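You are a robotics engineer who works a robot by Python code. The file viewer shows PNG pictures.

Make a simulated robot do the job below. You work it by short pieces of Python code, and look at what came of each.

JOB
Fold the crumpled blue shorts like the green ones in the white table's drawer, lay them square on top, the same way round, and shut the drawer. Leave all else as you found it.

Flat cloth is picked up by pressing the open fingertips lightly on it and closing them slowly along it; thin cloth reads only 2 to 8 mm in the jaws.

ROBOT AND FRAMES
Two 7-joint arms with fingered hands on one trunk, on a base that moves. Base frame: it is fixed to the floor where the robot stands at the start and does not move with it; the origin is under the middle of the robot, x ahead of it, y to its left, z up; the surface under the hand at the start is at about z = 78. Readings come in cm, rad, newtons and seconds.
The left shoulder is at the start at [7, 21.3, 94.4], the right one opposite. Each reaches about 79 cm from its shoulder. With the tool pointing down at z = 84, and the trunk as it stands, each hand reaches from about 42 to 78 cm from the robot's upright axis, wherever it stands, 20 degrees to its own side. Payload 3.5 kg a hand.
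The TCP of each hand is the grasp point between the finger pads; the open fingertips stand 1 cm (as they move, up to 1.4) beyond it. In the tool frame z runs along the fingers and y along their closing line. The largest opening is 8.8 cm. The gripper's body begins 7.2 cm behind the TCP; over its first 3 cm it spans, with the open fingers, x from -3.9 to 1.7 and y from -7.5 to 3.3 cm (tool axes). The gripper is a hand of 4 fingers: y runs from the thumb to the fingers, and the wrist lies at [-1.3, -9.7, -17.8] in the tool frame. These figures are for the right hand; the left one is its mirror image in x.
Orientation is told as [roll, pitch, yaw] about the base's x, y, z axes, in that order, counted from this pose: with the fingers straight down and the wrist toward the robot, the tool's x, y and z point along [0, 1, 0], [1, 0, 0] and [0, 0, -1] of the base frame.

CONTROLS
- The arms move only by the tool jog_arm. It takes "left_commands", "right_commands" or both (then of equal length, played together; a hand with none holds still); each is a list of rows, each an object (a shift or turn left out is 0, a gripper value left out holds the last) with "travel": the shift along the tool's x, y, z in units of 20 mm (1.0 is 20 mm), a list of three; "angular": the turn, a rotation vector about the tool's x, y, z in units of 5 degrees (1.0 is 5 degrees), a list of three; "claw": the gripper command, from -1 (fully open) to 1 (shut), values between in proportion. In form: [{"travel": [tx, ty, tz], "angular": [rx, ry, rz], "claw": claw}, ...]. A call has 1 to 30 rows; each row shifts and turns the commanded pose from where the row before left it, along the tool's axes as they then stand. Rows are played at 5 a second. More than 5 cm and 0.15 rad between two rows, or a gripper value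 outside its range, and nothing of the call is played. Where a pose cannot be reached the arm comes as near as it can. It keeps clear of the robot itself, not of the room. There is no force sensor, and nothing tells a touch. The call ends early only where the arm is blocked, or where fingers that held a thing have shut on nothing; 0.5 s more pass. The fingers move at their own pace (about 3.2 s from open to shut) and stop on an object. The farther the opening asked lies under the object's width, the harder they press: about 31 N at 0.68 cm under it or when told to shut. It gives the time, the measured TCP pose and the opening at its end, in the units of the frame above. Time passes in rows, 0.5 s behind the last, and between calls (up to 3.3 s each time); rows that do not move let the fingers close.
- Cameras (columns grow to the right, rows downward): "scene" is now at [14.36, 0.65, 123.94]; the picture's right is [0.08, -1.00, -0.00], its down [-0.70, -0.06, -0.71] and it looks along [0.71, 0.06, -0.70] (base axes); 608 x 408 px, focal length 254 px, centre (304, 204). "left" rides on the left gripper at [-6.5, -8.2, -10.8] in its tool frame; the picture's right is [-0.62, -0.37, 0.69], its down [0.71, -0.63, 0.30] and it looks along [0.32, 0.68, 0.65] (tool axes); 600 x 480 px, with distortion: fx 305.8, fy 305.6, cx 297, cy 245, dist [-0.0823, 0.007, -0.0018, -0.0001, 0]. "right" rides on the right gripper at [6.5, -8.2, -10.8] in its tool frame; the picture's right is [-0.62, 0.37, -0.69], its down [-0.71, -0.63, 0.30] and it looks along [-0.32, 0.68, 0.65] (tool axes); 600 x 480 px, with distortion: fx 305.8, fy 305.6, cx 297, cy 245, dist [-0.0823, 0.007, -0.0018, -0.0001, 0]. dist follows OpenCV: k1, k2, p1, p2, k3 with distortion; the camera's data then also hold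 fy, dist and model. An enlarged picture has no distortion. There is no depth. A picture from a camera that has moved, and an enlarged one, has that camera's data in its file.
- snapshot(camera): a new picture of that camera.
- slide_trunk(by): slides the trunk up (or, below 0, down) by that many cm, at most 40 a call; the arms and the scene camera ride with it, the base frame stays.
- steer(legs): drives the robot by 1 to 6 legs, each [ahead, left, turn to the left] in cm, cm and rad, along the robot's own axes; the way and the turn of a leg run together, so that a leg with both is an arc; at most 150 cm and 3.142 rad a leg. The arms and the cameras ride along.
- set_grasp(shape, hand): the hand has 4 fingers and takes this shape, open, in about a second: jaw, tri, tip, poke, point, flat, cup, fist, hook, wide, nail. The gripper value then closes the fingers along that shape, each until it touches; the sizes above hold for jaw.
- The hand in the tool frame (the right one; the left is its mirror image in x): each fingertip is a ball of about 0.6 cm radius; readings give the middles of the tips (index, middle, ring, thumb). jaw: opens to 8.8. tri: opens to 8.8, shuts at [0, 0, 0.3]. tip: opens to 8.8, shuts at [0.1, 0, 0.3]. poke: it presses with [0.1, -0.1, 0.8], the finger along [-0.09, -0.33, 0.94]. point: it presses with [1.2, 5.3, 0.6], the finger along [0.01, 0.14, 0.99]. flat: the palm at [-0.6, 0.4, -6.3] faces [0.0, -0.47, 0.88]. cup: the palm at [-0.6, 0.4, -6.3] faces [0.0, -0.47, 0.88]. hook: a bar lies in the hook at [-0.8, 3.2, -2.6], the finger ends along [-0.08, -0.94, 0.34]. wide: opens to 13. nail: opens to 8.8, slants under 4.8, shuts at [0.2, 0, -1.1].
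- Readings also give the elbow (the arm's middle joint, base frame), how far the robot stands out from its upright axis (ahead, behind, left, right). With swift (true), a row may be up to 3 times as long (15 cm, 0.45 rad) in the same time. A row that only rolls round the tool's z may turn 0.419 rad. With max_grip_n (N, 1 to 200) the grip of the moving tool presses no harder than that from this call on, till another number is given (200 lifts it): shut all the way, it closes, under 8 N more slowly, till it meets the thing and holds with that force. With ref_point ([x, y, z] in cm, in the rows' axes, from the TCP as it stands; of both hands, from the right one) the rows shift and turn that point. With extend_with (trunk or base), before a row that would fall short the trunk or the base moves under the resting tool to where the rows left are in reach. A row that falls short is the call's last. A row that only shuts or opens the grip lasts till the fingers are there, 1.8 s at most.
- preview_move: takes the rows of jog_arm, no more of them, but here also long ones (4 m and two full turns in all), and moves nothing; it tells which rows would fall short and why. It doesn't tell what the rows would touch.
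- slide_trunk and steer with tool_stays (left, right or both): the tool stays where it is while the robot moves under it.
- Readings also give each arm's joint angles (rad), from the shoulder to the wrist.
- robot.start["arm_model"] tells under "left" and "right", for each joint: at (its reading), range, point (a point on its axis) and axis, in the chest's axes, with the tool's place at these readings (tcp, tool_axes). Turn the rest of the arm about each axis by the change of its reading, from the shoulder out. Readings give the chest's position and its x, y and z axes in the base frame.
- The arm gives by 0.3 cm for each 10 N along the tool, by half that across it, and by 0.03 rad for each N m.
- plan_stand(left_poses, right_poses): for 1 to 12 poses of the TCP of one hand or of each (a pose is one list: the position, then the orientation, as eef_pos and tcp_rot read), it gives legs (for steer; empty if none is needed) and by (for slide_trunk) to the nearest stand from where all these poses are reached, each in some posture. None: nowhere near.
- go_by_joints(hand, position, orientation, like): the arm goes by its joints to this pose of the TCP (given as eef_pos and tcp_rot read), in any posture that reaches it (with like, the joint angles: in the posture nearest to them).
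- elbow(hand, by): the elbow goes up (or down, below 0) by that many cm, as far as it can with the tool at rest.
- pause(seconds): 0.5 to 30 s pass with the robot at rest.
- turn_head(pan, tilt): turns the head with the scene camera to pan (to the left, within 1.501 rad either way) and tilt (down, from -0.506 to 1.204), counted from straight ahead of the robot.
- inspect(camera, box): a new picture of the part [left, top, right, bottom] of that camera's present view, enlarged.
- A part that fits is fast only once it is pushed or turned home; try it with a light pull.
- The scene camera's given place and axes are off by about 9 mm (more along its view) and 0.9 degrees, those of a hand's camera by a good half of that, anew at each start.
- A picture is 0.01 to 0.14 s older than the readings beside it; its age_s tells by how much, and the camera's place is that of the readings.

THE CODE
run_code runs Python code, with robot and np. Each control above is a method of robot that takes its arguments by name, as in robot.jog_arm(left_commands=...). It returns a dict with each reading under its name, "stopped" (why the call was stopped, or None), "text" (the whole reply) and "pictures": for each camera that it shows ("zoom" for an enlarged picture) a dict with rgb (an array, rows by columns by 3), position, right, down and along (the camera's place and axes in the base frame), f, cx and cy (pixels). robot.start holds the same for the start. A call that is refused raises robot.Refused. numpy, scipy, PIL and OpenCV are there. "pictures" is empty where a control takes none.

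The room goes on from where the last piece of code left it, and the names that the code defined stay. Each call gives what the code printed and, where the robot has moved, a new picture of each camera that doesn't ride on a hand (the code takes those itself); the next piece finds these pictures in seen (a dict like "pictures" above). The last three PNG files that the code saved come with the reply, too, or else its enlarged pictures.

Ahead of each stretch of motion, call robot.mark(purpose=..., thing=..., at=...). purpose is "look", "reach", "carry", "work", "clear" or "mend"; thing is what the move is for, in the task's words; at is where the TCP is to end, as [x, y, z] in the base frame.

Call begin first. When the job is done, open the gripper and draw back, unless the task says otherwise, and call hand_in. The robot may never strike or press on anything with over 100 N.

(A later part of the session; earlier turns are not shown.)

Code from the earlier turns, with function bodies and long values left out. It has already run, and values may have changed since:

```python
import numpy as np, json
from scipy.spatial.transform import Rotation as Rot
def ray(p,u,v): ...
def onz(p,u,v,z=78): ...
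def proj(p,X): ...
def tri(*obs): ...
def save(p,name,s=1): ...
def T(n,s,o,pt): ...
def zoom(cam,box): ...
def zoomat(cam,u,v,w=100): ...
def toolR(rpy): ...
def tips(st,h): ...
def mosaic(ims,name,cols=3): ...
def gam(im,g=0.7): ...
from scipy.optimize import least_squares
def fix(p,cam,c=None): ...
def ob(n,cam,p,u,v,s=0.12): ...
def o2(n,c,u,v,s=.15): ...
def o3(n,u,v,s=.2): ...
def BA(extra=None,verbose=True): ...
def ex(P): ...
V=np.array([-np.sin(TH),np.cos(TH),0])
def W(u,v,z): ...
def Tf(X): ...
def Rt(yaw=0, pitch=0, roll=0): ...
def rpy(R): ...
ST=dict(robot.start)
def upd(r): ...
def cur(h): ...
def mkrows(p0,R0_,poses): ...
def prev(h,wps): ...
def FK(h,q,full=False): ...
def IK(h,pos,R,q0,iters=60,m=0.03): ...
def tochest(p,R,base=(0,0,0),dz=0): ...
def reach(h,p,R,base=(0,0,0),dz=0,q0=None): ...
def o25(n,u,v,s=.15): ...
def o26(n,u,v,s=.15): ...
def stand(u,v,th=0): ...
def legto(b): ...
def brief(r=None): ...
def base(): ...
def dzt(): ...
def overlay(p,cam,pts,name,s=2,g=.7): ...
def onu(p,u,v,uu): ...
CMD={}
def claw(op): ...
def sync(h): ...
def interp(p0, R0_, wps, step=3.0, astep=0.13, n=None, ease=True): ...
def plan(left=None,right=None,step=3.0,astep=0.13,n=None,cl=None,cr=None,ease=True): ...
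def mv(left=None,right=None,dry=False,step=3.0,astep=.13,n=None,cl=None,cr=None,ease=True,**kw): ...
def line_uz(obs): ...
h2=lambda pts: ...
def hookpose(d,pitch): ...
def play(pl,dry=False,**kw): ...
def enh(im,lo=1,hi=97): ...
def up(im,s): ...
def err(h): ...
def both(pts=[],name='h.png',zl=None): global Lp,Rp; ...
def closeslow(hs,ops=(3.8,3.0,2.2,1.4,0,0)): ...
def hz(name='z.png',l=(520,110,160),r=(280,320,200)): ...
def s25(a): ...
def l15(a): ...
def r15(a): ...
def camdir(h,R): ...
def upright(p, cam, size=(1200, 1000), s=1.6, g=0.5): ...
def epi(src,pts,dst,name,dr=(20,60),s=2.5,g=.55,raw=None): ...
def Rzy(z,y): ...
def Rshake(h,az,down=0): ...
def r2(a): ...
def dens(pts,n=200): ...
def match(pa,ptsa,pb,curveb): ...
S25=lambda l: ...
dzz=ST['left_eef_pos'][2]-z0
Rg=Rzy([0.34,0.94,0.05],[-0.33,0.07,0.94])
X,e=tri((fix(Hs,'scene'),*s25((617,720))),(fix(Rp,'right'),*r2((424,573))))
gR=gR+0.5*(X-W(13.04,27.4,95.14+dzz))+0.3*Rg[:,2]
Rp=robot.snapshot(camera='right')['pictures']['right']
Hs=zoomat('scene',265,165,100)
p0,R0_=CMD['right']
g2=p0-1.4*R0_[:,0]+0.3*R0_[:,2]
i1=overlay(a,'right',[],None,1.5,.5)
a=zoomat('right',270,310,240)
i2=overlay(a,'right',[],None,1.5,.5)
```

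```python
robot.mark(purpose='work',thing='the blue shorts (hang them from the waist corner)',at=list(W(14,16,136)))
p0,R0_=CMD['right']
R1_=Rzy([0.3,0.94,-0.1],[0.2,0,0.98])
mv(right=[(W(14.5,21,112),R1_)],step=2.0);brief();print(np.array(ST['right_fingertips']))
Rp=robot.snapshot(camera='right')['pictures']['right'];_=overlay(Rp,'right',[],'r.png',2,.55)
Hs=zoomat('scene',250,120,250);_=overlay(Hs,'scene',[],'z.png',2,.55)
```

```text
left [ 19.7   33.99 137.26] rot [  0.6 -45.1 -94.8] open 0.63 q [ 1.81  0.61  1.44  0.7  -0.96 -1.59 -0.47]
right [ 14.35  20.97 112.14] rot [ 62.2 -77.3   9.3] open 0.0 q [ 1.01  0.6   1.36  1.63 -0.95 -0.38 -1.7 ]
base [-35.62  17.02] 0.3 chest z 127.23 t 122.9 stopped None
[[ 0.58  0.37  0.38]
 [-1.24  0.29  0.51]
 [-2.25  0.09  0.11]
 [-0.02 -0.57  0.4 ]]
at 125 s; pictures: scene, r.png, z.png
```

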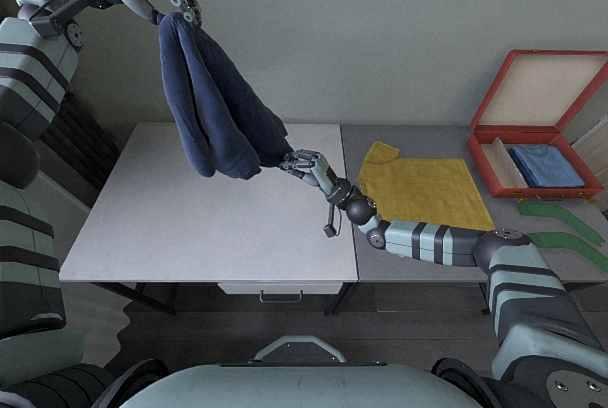

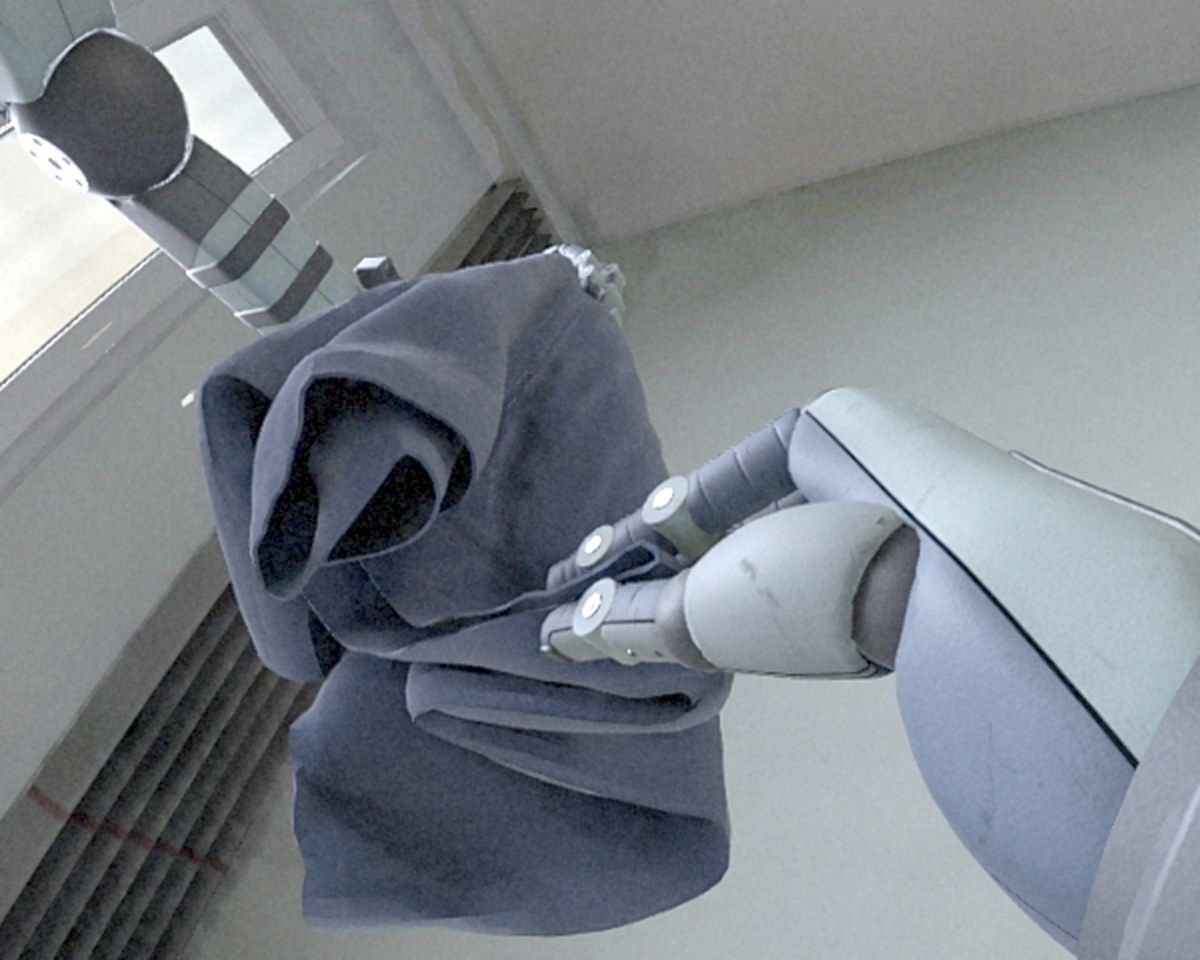

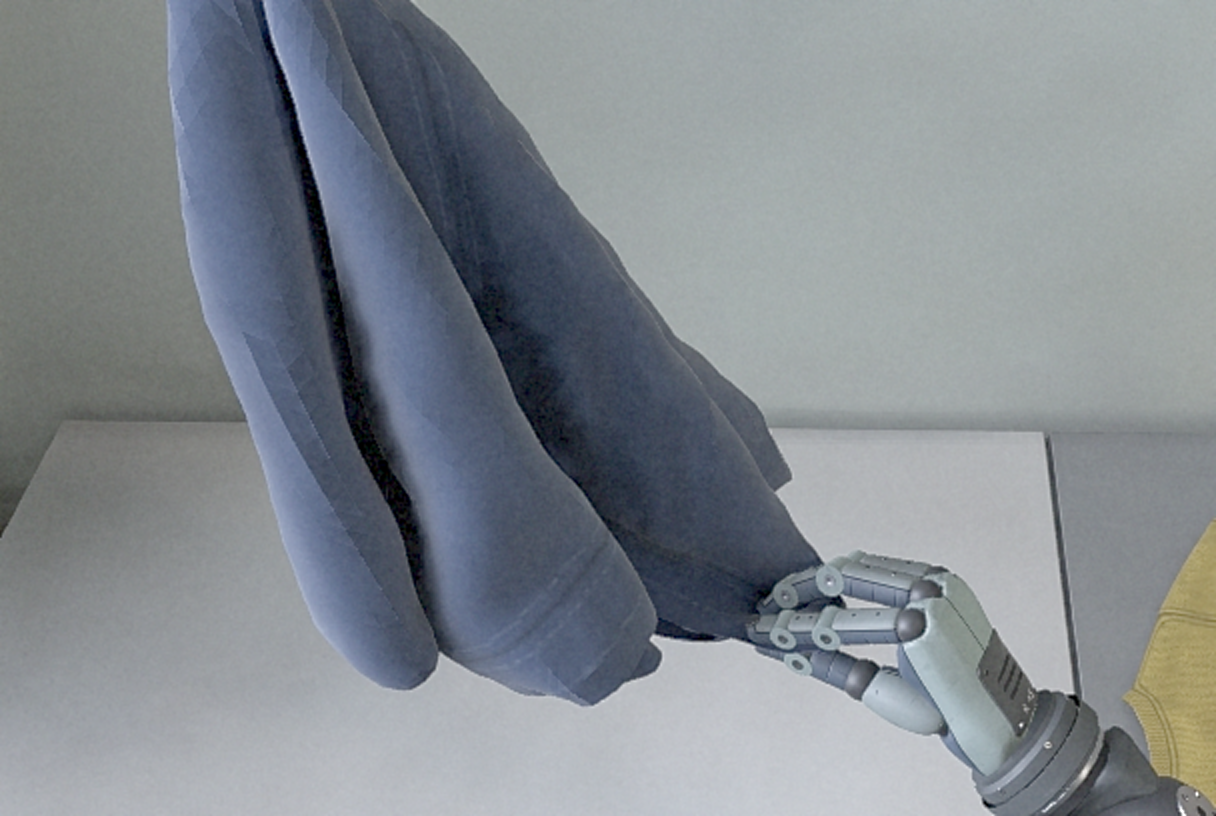

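```python
Rr=Rshake('right',80,25)
wr=[(W(17,15,123),Rzy([0.25,0.94,-0.25],[0.7,0,0.7])),(W(20,16,136),Rr)]
wl=[(W(20,37,129),Rt(-90,50)),(W(20,36,120),Rt(-85,55))]
pl=plan(left=wl,right=wr,step=2.2,astep=.11)
print([round(float(np.linalg.norm(a[0]-b[0])),1) for a,b in zip(pl['left'],pl['right'])])
t=play(pl,dry=True);print(t)
if 'every' in t:
    play(pl);brief();print(np.array(ST['right_fingertips']))
    both()
```

```text
[27.7, 26.0, 24.6, 23.5, 22.9, 22.8, 22.8, 22.1, 21.6, 21.5, 21.7, 22.4, 23.4, 24.8, 25.6]
every row is in reach
left [ 19.96  36.01 120.14] rot [ -0.2 -55.1 -85. ] open 0.63 q [ 1.59  0.82  1.04  1.02 -1.17 -1.12 -0.81]
right [ 19.89  15.86 136.05] rot [ 65.3  -0.1 -10.2] open 0.0 q [2.04 0.77 1.67 1.88 0.78 0.16 0.27]
base [-35.62  17.02] 0.3 chest z 127.32 t 129.1 stopped None
[[ 0.58  0.37  0.38]
 [-1.24  0.29  0.51]
 [-2.21 -0.11  0.02]
 [-0.09 -0.51  0.41]]
at 130 s; pictures: scene, h.png
```

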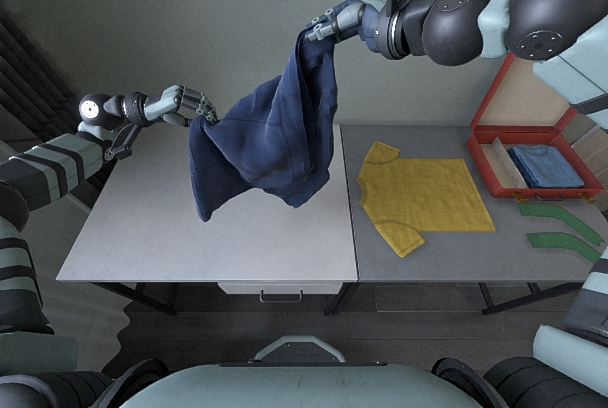

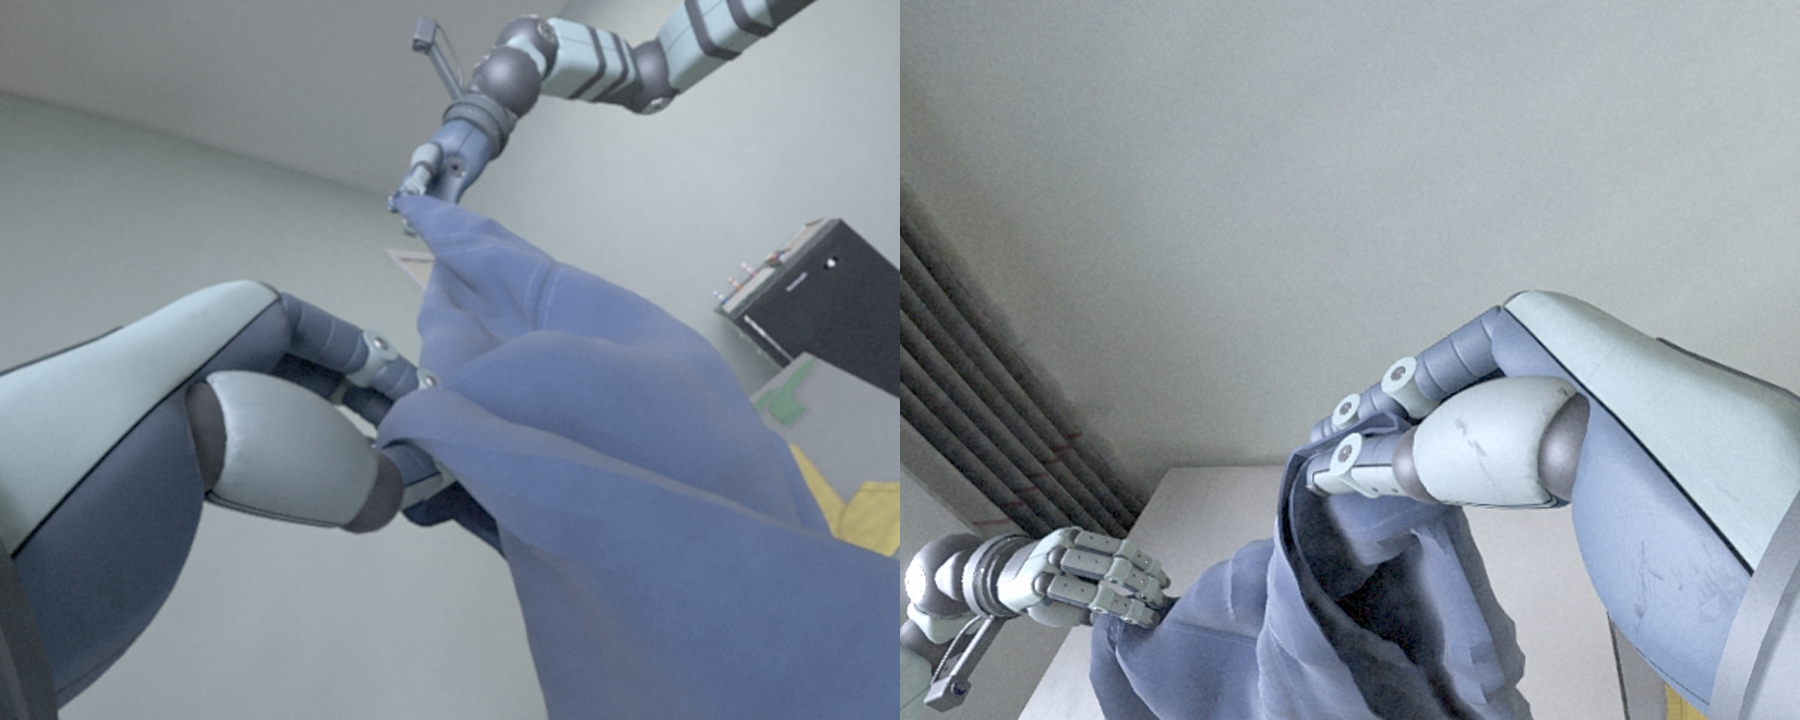

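```python
robot.mark(purpose='clear',thing='the blue shorts (let the crotch go)',at=list(W(17,46,114)))
Rl=Rt(-85,45)
pl=plan(left=[(W(20,31,114),Rl)],step=2.2)
pl['left']+=[(W(20,31,114),Rl,claw(5))]
t=play(pl,dry=True);print(t)
if 'every' in t:
    play(pl)
    mv(left=[(W(19,38,116),Rl),(W(17,46,114),Rl)],step=2.5,cl=claw(5));upd(robot.pause(seconds=1.0));brief();print(np.array(ST['right_fingertips']))
    both()
    Hs=zoomat('scene',290,125,330);_=overlay(Hs,'scene',[],'z.png',2.5,.55)
```

```text
every row is in reach
left [ 16.97  45.88 114.07] rot [ -0.1 -45.4 -84.9] open 5.06 q [ 1.48  1.01  1.21  0.99 -0.87 -1.45 -1.08]
right [ 19.87  15.9  136.02] rot [ 65.2   0.  -10.2] open 0.0 q [2.02 0.77 1.69 1.88 0.79 0.17 0.27]
base [-35.62  17.02] 0.3 chest z 127.28 t 137.8 stopped None
[[ 0.58  0.37  0.38]
 [-1.24  0.29  0.51]
 [-2.21 -0.11  0.02]
 [-0.09 -0.51  0.41]]
at 139 s; pictures: scene, h.png, z.png
```

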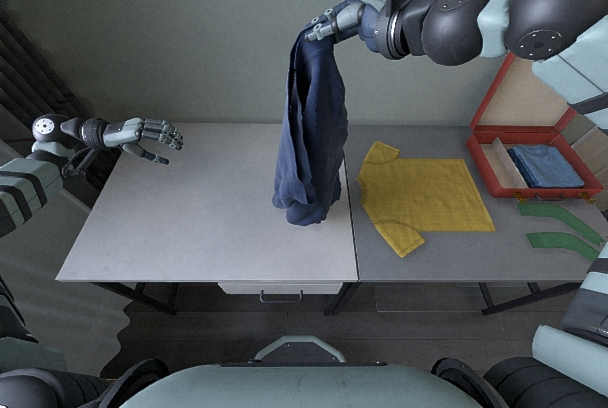

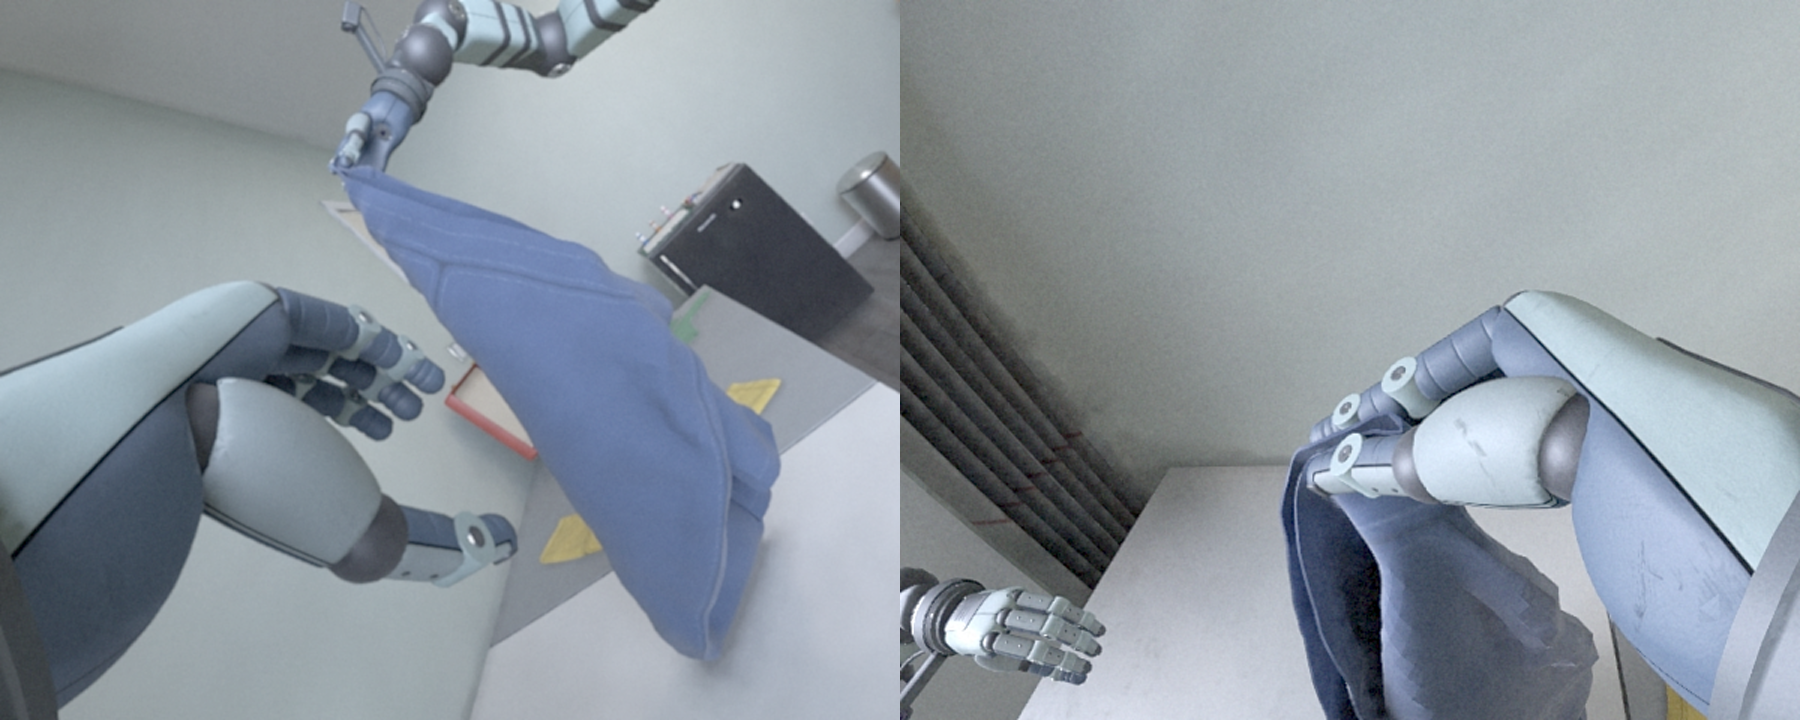

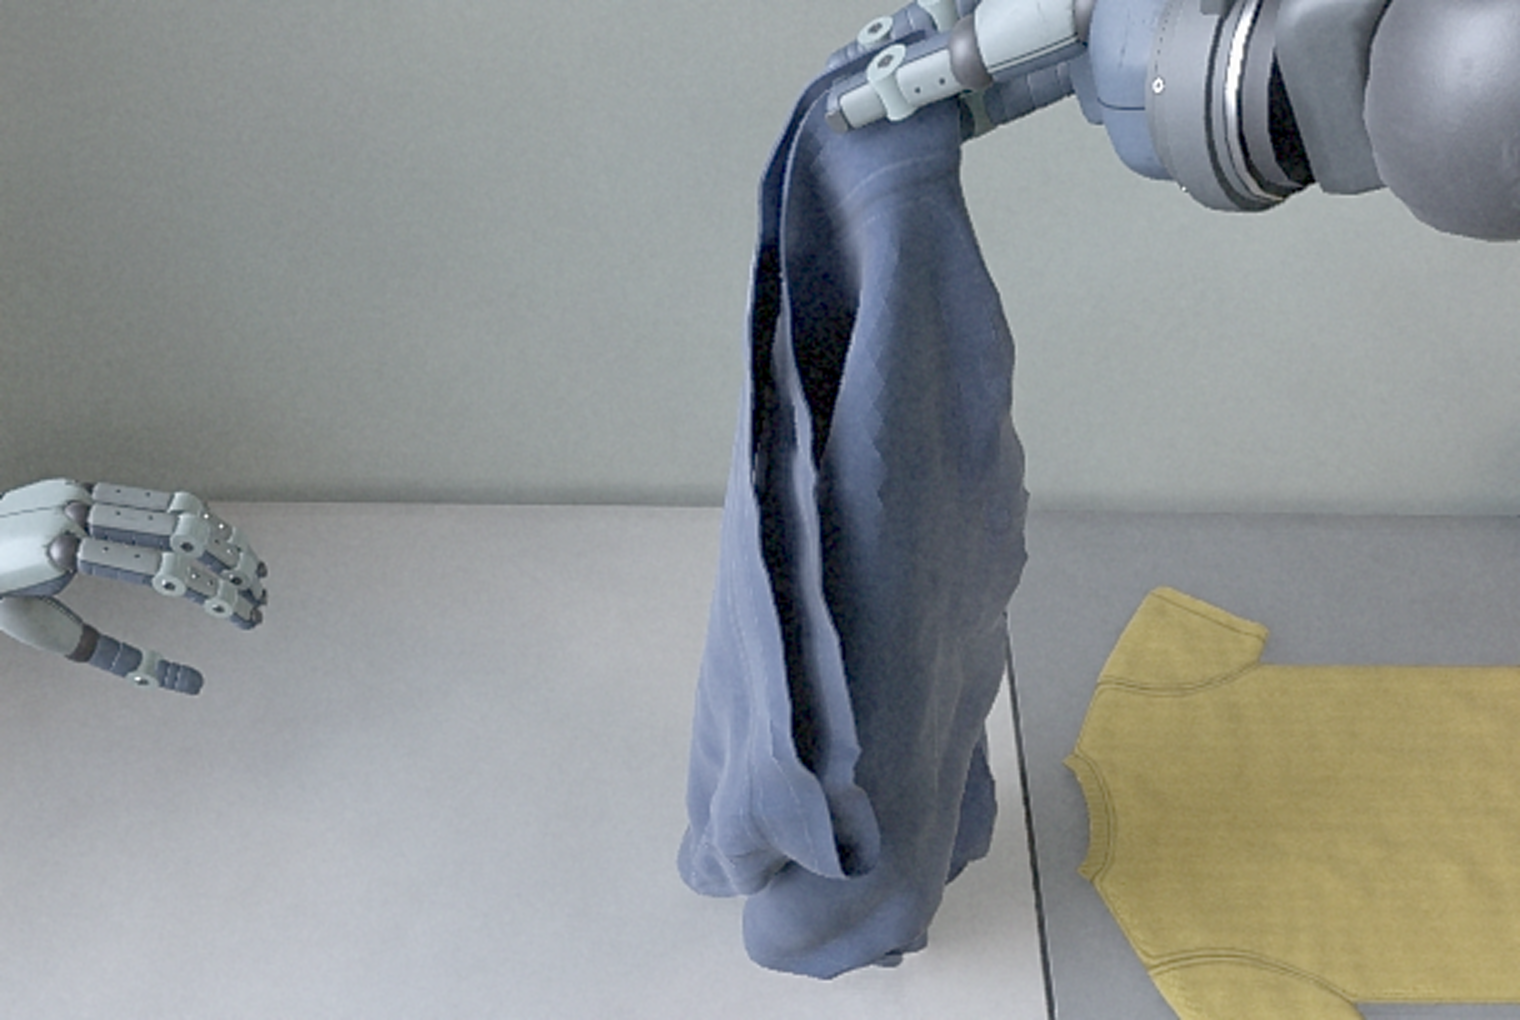

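```python
a=zoomat('left',390,280,400);Va=upright(a,'left',(1100,1500),2.0,.5)
im=Va['rgb'];save(Va,'a.png')
b=zoomat('left',430,225,140);Vb=upright(b,'left',(1200,1200),1.8,.5);save(Vb,'b.png')
Hs2=zoomat('scene',300,185,90);H2f=fix(Hs2,'scene');_=overlay(Hs2,'scene',[],'z.png',2.5,.5)
```

```text
at 139 s; pictures: a.png, b.png, z.png
```

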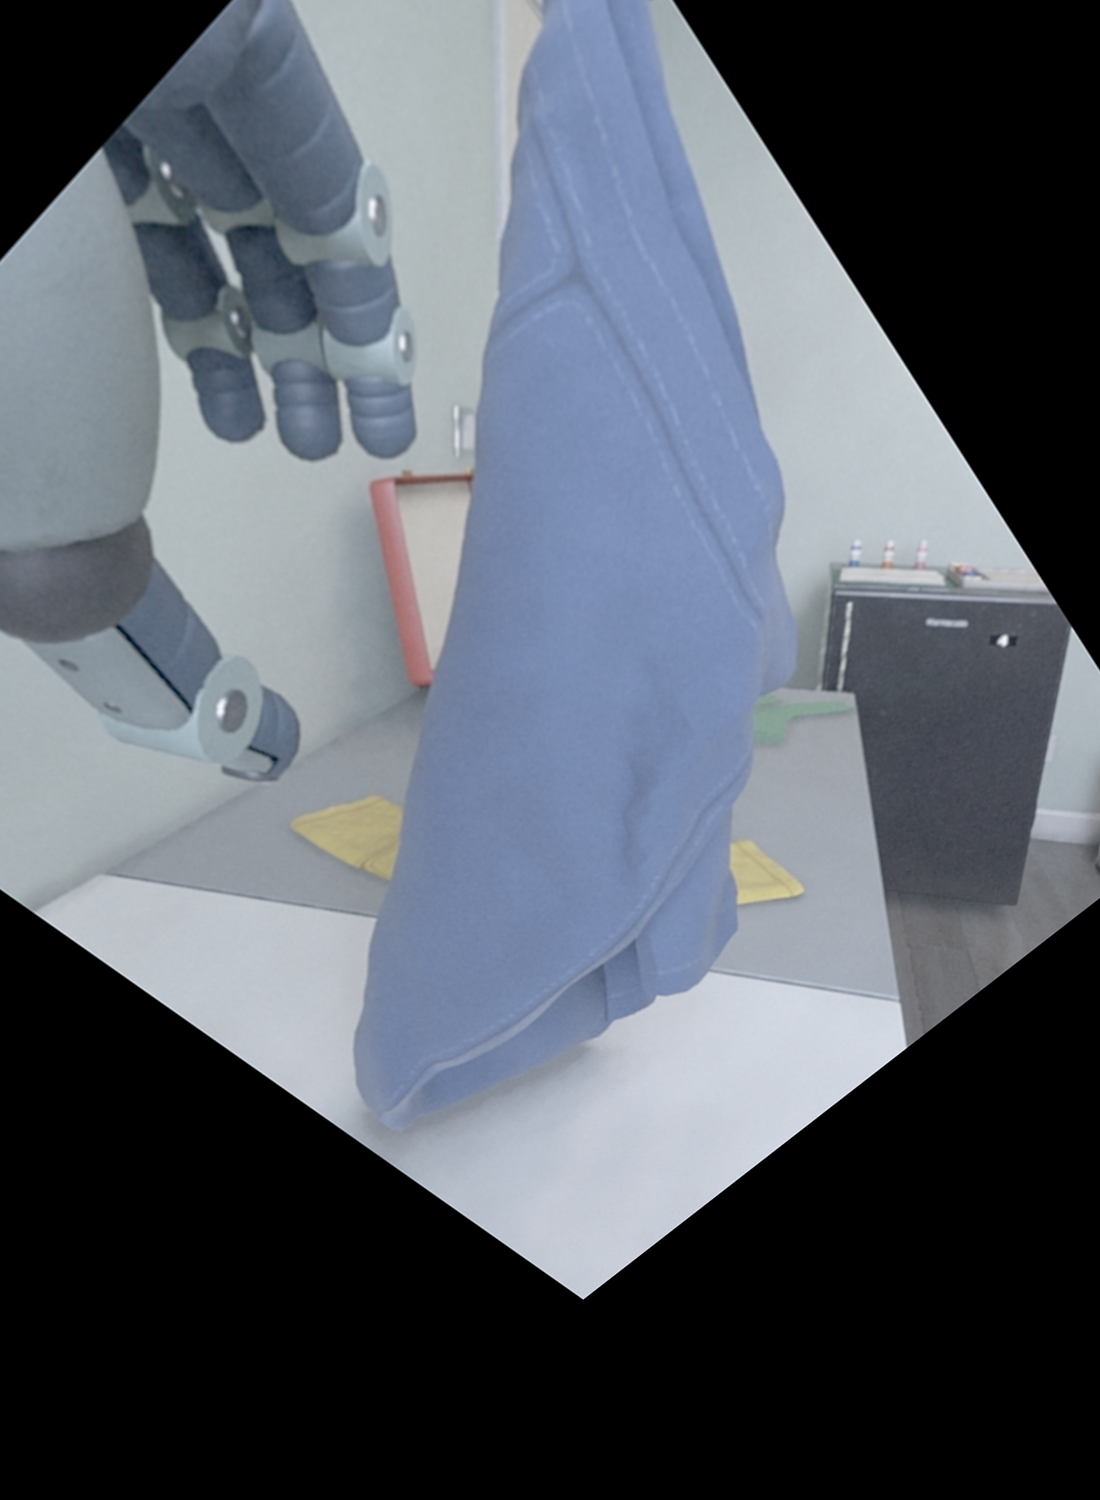

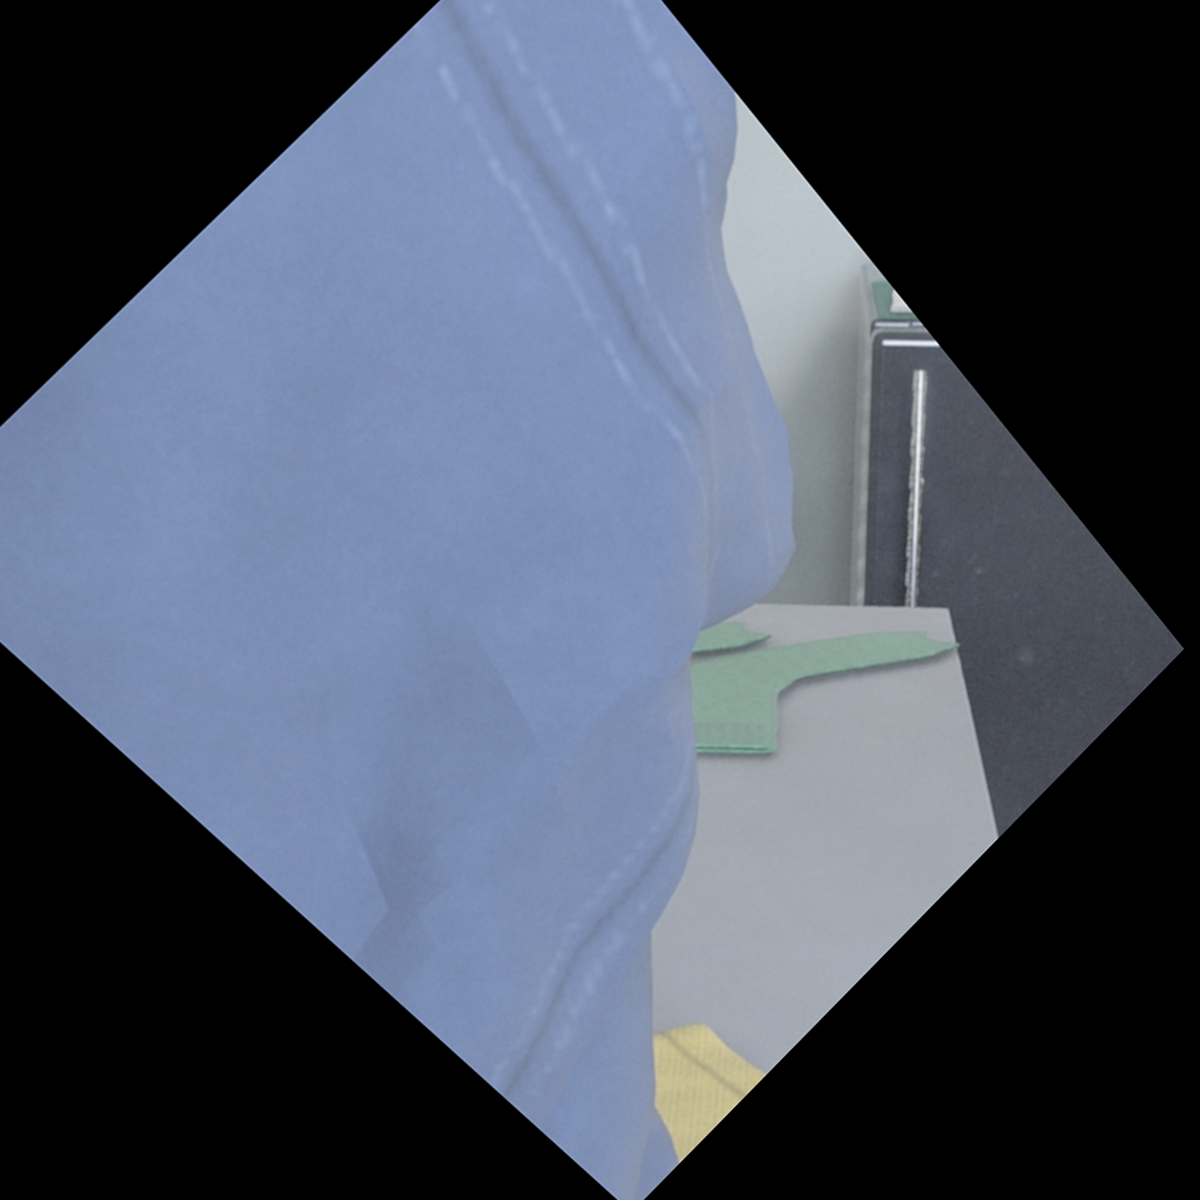

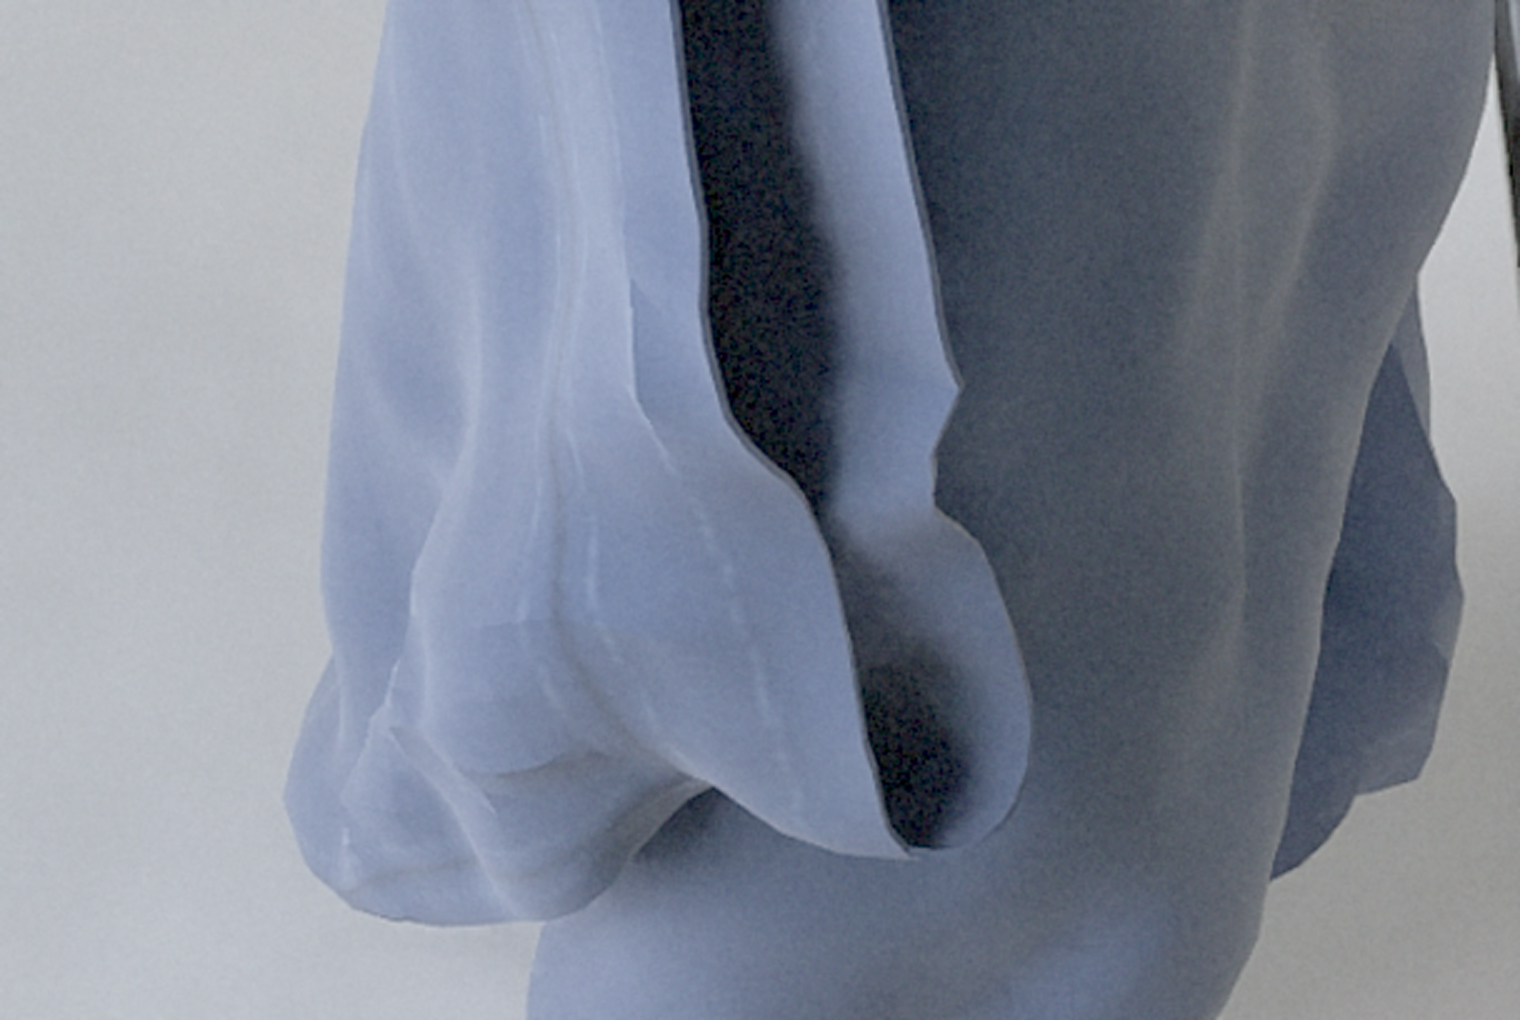

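```python
kn={'br':(W(69.6,0.1,77.75),(104,877)),'fr':(W(0,0,77.75),(899,1000)),'s1':(W(6.92,-14.85,78.03),(803,893)),'s2':(W(12.8,-23.96,78.2),(753,842))}
for n,(X,uv) in kn.items(): print(n,proj(Va,X)[0],uv)
def refit(vq,items):
    def ap(x):
        q=dict(vq);Rm=Rot.from_rotvec(x[:3]).as_matrix()
        for k in('right','down','along'): q[k]=Rm@vq[k]
        q['position']=vq['position']+x[3:];return q
    s=least_squares(lambda x:np.r_[np.ravel([(proj(ap(x),X)[0]-uv)/vq['f']/.002 for X,uv in items]),x[:3]/.02,x[3:]/.4],np.zeros(6))
    return s.x,ap
x,ap=refit(Va,list(kn.values()));print(np.degrees(x[:3]),x[3:])
def app(vq,x):
    q=dict(vq);Rm=Rot.from_rotvec(x[:3]).as_matrix()
    for k in('right','down','along'): q[k]=Rm@vq[k]
    q['position']=vq['position']+x[3:];return q
Va2,Vb2=app(Va,x),app(Vb,x)
print('edge');E=match(H2f,S25([(908,855),(880,780),(850,620),(810,510),(725,415),(703,250)]),Vb2,[(760,600),(793,545),(787,435),(722,240),(737,95)])
print('stitch');E2=match(H2f,S25([(797,800),(760,680),(700,530),(635,390)]),Vb2,[(775,560),(735,370),(708,220),(690,110)])
print('groove');E3=match(H2f,S25([(660,760),(560,630),(550,450)]),Vb2,[(705,620),(712,500),(698,415),(640,345),(560,200),(455,20)])
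Hf=fix(Hs,'scene')
print('centre seam / bottom');print(Tf(onz(Va2,400,1130,77.75)),Tf(onz(Va2,600,1035,77.75)))
```

```text
br [113.02 884.32] (104, 877)
fr [ 907.57 1014.56] (899, 1000)
s1 [811.43 901.86] (803, 893)
s2 [752.48 850.29] (753, 842)
[ 0.34 -0.   -0.34] [-0.16  0.01 -0.39]
edge
    (362.9, 341.7) [  9.85  15.45 104.28] 0.04
    (351.7, 311.7) [  9.4   15.91 106.76] 0.0
    (339.7, 247.7) [ 10.11  16.36 109.42] 0.0
    (323.7, 203.7) [ 10.57  16.9  111.15] 0.0
    (289.7, 165.7) [ 10.34  17.96 113.33] 0.0
    (280.9, 99.7) [ 11.07  18.24 114.02] 0.98
stitch
    (318.5, 319.7) [  9.69  17.01 105.82] 0.0
    (303.7, 271.7) [ 10.14  17.52 108.  ] 0.0
    (279.7, 211.7) [ 10.62  18.3  110.63] 0.0
    (253.7, 155.7) [ 11.    19.08 112.97] 0.0
groove
    (263.7, 303.7) [ 10.69  18.9  105.28] 0.0
    (223.7, 251.7) [ 10.76  20.17 108.23] 0.0
    (219.7, 179.7) [ 12.13  20.27 110.34] 0.01
centre seam / bottom
[29.05 21.58 77.75] [19.88  9.72 77.75]
at 139 s; pictures: none, as the robot has not moved
```

```python
def track(h,wps,q0=None):
    q=ST[h+'_joint angles'] if q0 is None else q0;em=0
    for p,R in interp(*CMD[h],wps,4,.2,None,False):
        q,e=reach(h,p,R,base(),dzt(),q);em=max(em,e)
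    return q,round(float(em),1)
off=np.array([-10,-0.4,-31.5])
for u0,v0 in((24,22),(28,26)):
  for th in(-45,-65):
    for down in(30,55):
        Rr=Rshake('right',80+th,down);print('R',u0,v0,th,down,*track('right',[(W(u0,v0,136),Rr)]))
    o_=Rot.from_euler('z',th,degrees=True).apply(off);c=W(u0+o_[0],v0+o_[1],106.5)
    for az in(-10,10,25):
      for down in(0,25):
        Rl=Rshake('left',az,down);print('    L',Tf(c)[:2],az,down,*track('left',[(c-7*Rl[:,2],Rl),(c+2*Rl[:,2],Rl)]))
```

```text
R 24 22 -45 30 [ 2.32 -0.04  1.39  1.36  1.44  0.38  1.14] 0.0
R 24 22 -45 55 [ 2.43 -0.37  1.04  0.72  1.44 -0.31  0.58] 0.2
    L [16.65 28.79] -10 0 [ 0.2  -0.06  2.31  1.75 -1.34  0.2  -1.89] 0.0
    L [16.65 28.79] -10 25 [ 0.2  -0.33  2.54  1.88 -1.4   0.39 -2.58] 0.6
    L [16.65 28.79] 10 0 [ 0.24 -0.37  2.52  1.47 -1.44 -0.12 -1.9 ] 1.0
    L [16.65 28.79] 10 25 [ 0.2  -0.37  2.54  1.71 -1.44  0.15 -2.35] 5.1
    L [16.65 28.79] 25 0 [ 0.21 -0.37  2.54  1.5  -1.44 -0.19 -1.92] 6.1
    L [16.65 28.79] 25 25 [ 0.16 -0.37  2.54  1.69 -1.44  0.04 -2.24] 9.4
R 24 22 -65 30 [ 2.49 -0.37  1.02  1.11  1.44 -0.02  1.39] 1.1
R 24 22 -65 55 [ 2.5  -0.37  0.95  0.9   1.44 -0.37  0.95] 4.2
    L [19.41 30.89] -10 0 [ 0.28  0.01  2.33  1.68 -1.33  0.29 -1.8 ] 0.0
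    L [19.41 30.89] -10 25 [ 0.32 -0.22  2.54  1.8  -1.44  0.53 -2.49] 0.5
    L [19.41 30.89] 10 0 [ 0.33 -0.31  2.54  1.39 -1.44 -0.03 -1.85] 0.8
    L [19.41 30.89] 10 25 [ 0.25 -0.37  2.54  1.64 -1.44  0.14 -2.3 ] 5.0
    L [19.41 30.89] 25 0 [ 0.26 -0.37  2.54  1.46 -1.44 -0.14 -1.92] 6.2
    L [19.41 30.89] 25 25 [ 0.21 -0.37  2.54  1.66 -1.44  0.07 -2.25] 8.8
R 28 26 -45 30 [ 2.19 -0.21  1.49  0.94  1.37  0.49  0.86] 0.0
R 28 26 -45 55 [ 2.32 -0.37  1.17  0.62  1.36 -0.11  0.53] 3.2
    L [20.65 32.79] -10 0 [ 0.32  0.08  2.32  1.67 -1.31  0.35 -1.75] 0.0
    L [20.65 32.79] -10 25 [ 0.36 -0.14  2.54  1.77 -1.44  0.61 -2.44] 1.1
    L [20.65 32.79] 10 0 [ 0.37 -0.26  2.54  1.37 -1.44  0.04 -1.82] 0.7
    L [20.65 32.79] 10 25 [ 0.26 -0.37  2.54  1.62 -1.44  0.12 -2.3 ] 6.4
    L [20.65 32.79] 25 0 [ 0.27 -0.37  2.54  1.47 -1.44 -0.13 -1.94] 7.4
    L [20.65 32.79] 25 25 [ 0.23 -0.37  2.54  1.79 -1.44  0.22 -2.43] 10.7
R 28 26 -65 30 [ 2.28 -0.37  1.23  0.82  1.44  0.28  1.14] 3.4
R 28 26 -65 55 [ 2.35 -0.37  1.13  0.72  1.44 -0.11  0.84] 7.0
    L [23.41 34.89] -10 0 [ 0.41  0.15  2.3   1.57 -1.29  0.44 -1.62] 0.0
    L [23.41 34.89] -10 25 [ 0.45 -0.05  2.53  1.68 -1.39  0.72 -2.32] 1.8
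    L [23.41 34.89] 10 0 [ 0.47 -0.2   2.54  1.25 -1.44  0.13 -1.73] 0.6
    L [23.41 34.89] 10 25 [ 0.33 -0.37  2.54  1.5  -1.44  0.13 -2.22] 9.0
    L [23.41 34.89] 25 0 [ 0.36 -0.37  2.54  1.16 -1.44 -0.27 -1.66] 10.9
    L [23.41 34.89] 25 25 [ 0.3  -0.37  2.54  1.72 -1.44  0.26 -2.41] 12.6
at 139 s; pictures: none, as the robot has not moved
```

```python
Rr=Rshake('right',25,25);pr=W(26,24,139)
o_=Rot.from_euler('z',-55,degrees=True).apply(off);c=W(26+o_[0],24+o_[1],139-29.5)
Rl=Rshake('left',-12,0)
pl=plan(left=[(W(10,45,112),Rzy([0.6,-0.7,-0.3],[0.6,0.3,0.7])),(c-11*Rl[:,2]+1*V,Rl)],right=[(pr,Rr)],astep=.13,cl=claw(5.5))
print(len(pl['left']));t=play(pl,dry=True);print(t)
print(mv(left=[(W(10,45,112),Rzy([0.6,-0.7,-0.3],[0.6,0.3,0.7])),(c-11*Rl[:,2]+V,Rl),(c+2*Rl[:,2],Rl)],dry=True))
if 'every' in t:
    robot.mark(purpose='reach',thing='the other waist corner of the blue shorts',at=list(c))
    play(pl);upd(robot.pause(seconds=1.0));brief();print(np.array(ST['right_fingertips']))
    Lp=robot.snapshot(camera='left')['pictures']['left'];_=overlay(Lp,'left',[],'l.png',2,.55)
    Hs=zoomat('scene',255,120,300);_=overlay(Hs,'scene',[],'z.png',2.5,.55)
```

```text
20
right hand would fall short: row 20 (row 20: the arm would meet the robot's body; short by 0.3 cm and 0.035 rad; another posture of the arm reaches the last pose; with extend_with the robot looks for a place from which the rows are in reach)
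every row is in reach
at 139 s; pictures: scene
```

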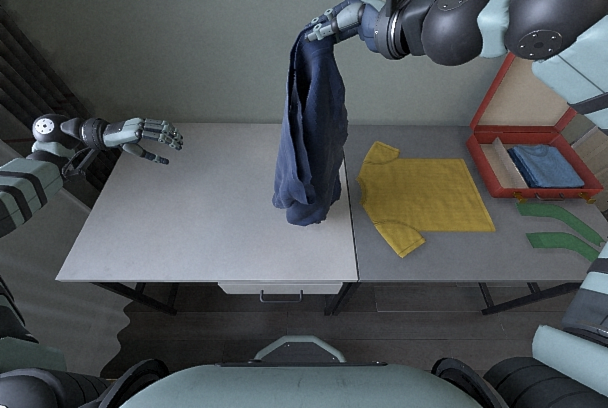

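```python
Rr=Rshake('right',25,12);pr=W(26,22,138.5)
c=W(26+o_[0],22+o_[1],138.5-29.5)
wl=[(W(10,45,112),Rzy([0.6,-0.7,-0.3],[0.6,0.3,0.7])),(c-11*Rl[:,2]+1*V,Rl)]
pl=plan(left=wl,right=[(pr,Rr)],astep=.13,cl=claw(5.5))
t=play(pl,dry=True);print(t)
if 'every' in t:
    robot.mark(purpose='reach',thing='the other waist corner of the blue shorts',at=list(c))
    play(pl);upd(robot.pause(seconds=1.0));brief();print(np.array(ST['right_fingertips']))
    Lp=robot.snapshot(camera='left')['pictures']['left'];_=overlay(Lp,'left',[],'l.png',2,.55)
    Hs=zoomat('scene',255,120,300);_=overlay(Hs,'scene',[],'z.png',2.5,.55)
```

```text
every row is in reach
left [  9.11  33.21 109.12] rot [-89.8   0.3  77.7] open 5.46 q [-0.06  0.16  2.2   2.3  -1.43  0.15 -2.12]
right [ 25.91  21.86 138.63] rot [ 78.1  -0.1 -65.3] open 0.0 q [ 2.39 -0.18  1.23  1.33  1.47  0.5   1.57]
base [-35.62  17.02] 0.3 chest z 127.29 t 145.0 stopped None
[[ 0.58  0.37  0.38]
 [-1.24  0.29  0.51]
 [-2.21 -0.11  0.02]
 [-0.09 -0.51  0.41]]
at 145 s; pictures: scene, l.png, z.png
```

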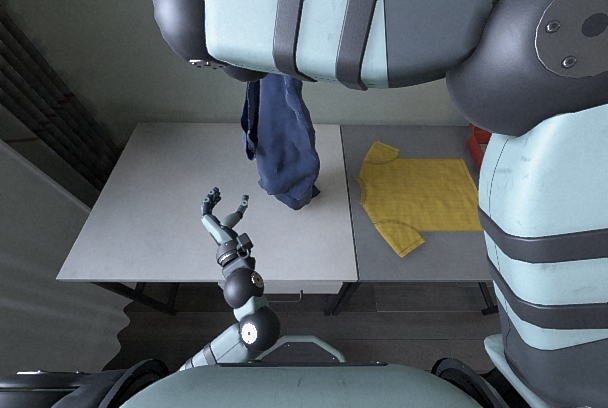

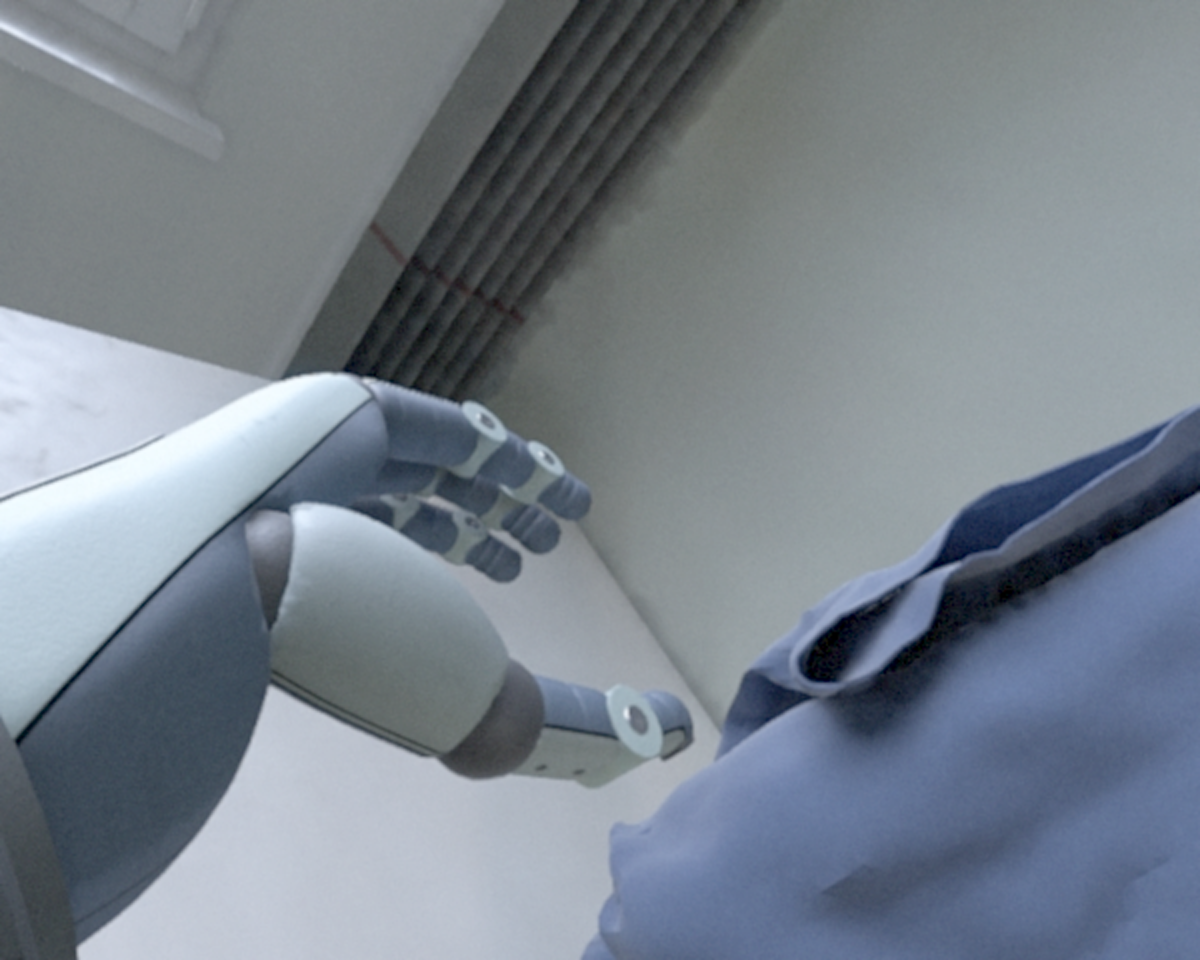

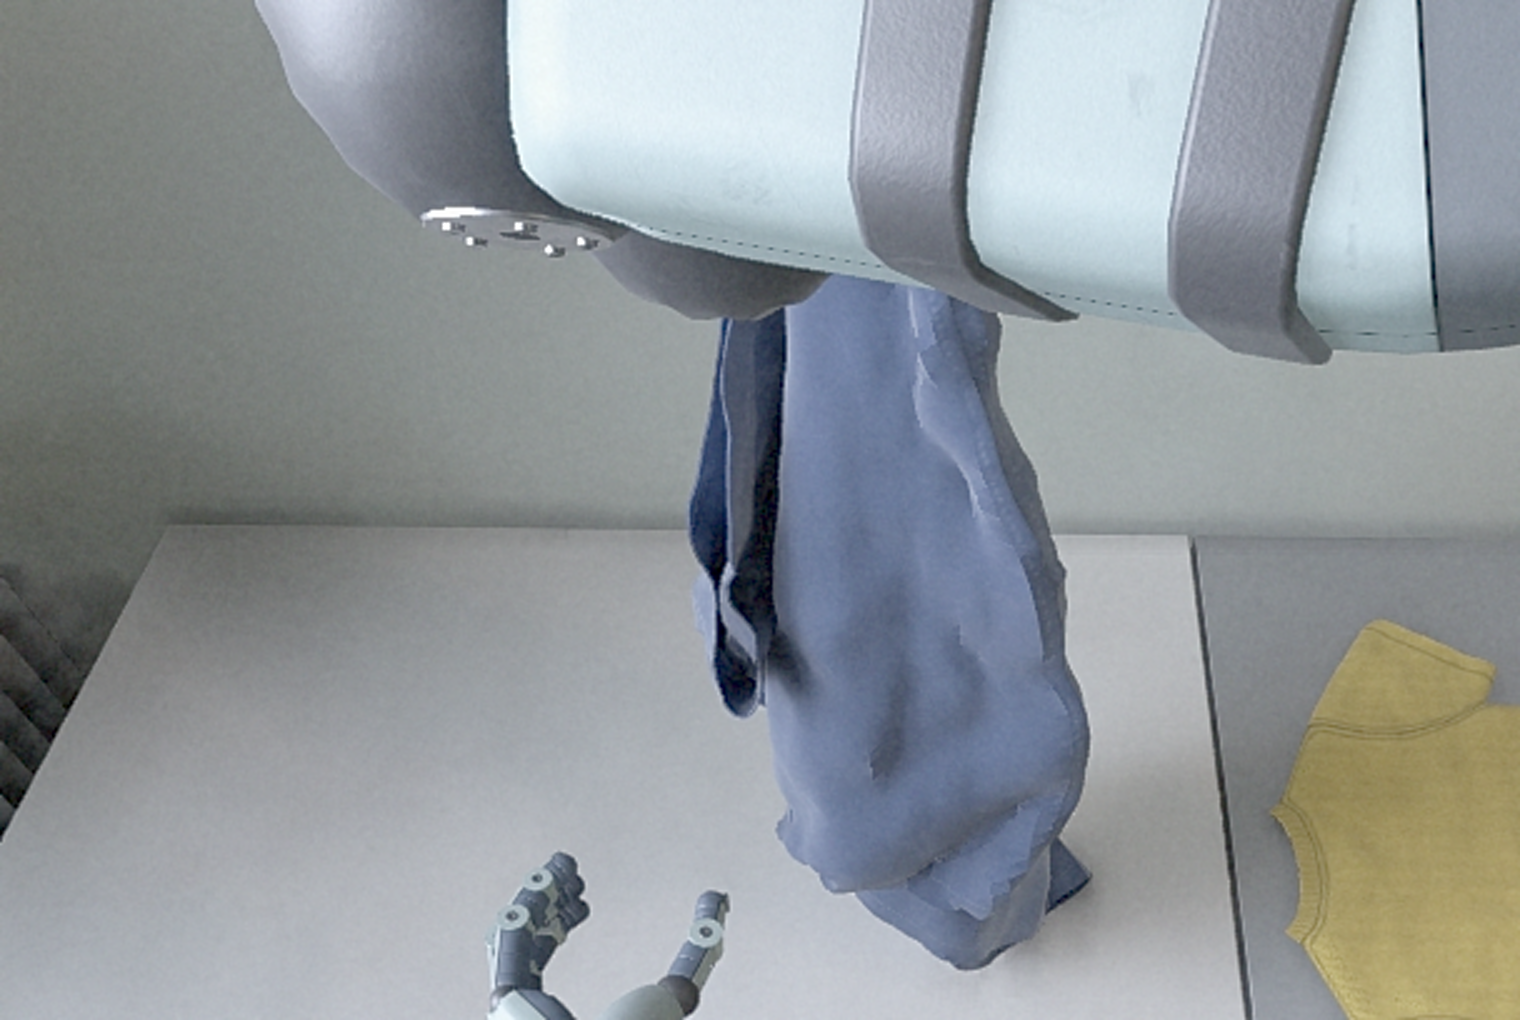

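```python
b=zoomat('left',440,315,160);Vb=upright(b,'left',(1200,1200),1.8,.5);save(Vb,'b.png')
Hs2=zoomat('scene',255,140,80);H2f=fix(Hs2,'scene');_=overlay(Hs2,'scene',[],'z.png',2.5,.5)
Hf=fix(Hs,'scene');Lf=fix(Lp,'left')
X,e=tri((Hf,*s25((745,716))),(Lf,*r2((806,692))));print(Tf(X),e)
print(proj(Lf,W(69.4,90,77.75))*2,proj(Lf,[W(69.5,70,77.75),W(69.5,50,77.75),W(30,90,77.75)])*2)
```

```text
[ 20.12  29.66 107.98] [np.float64(0.34188644858642525), np.float64(0.34188644858642386)]
[[527.23 457.88]] [[586.14 546.87]
 [659.19 657.26]
 [300.12 393.16]]
at 145 s; pictures: b.png, z.png
```

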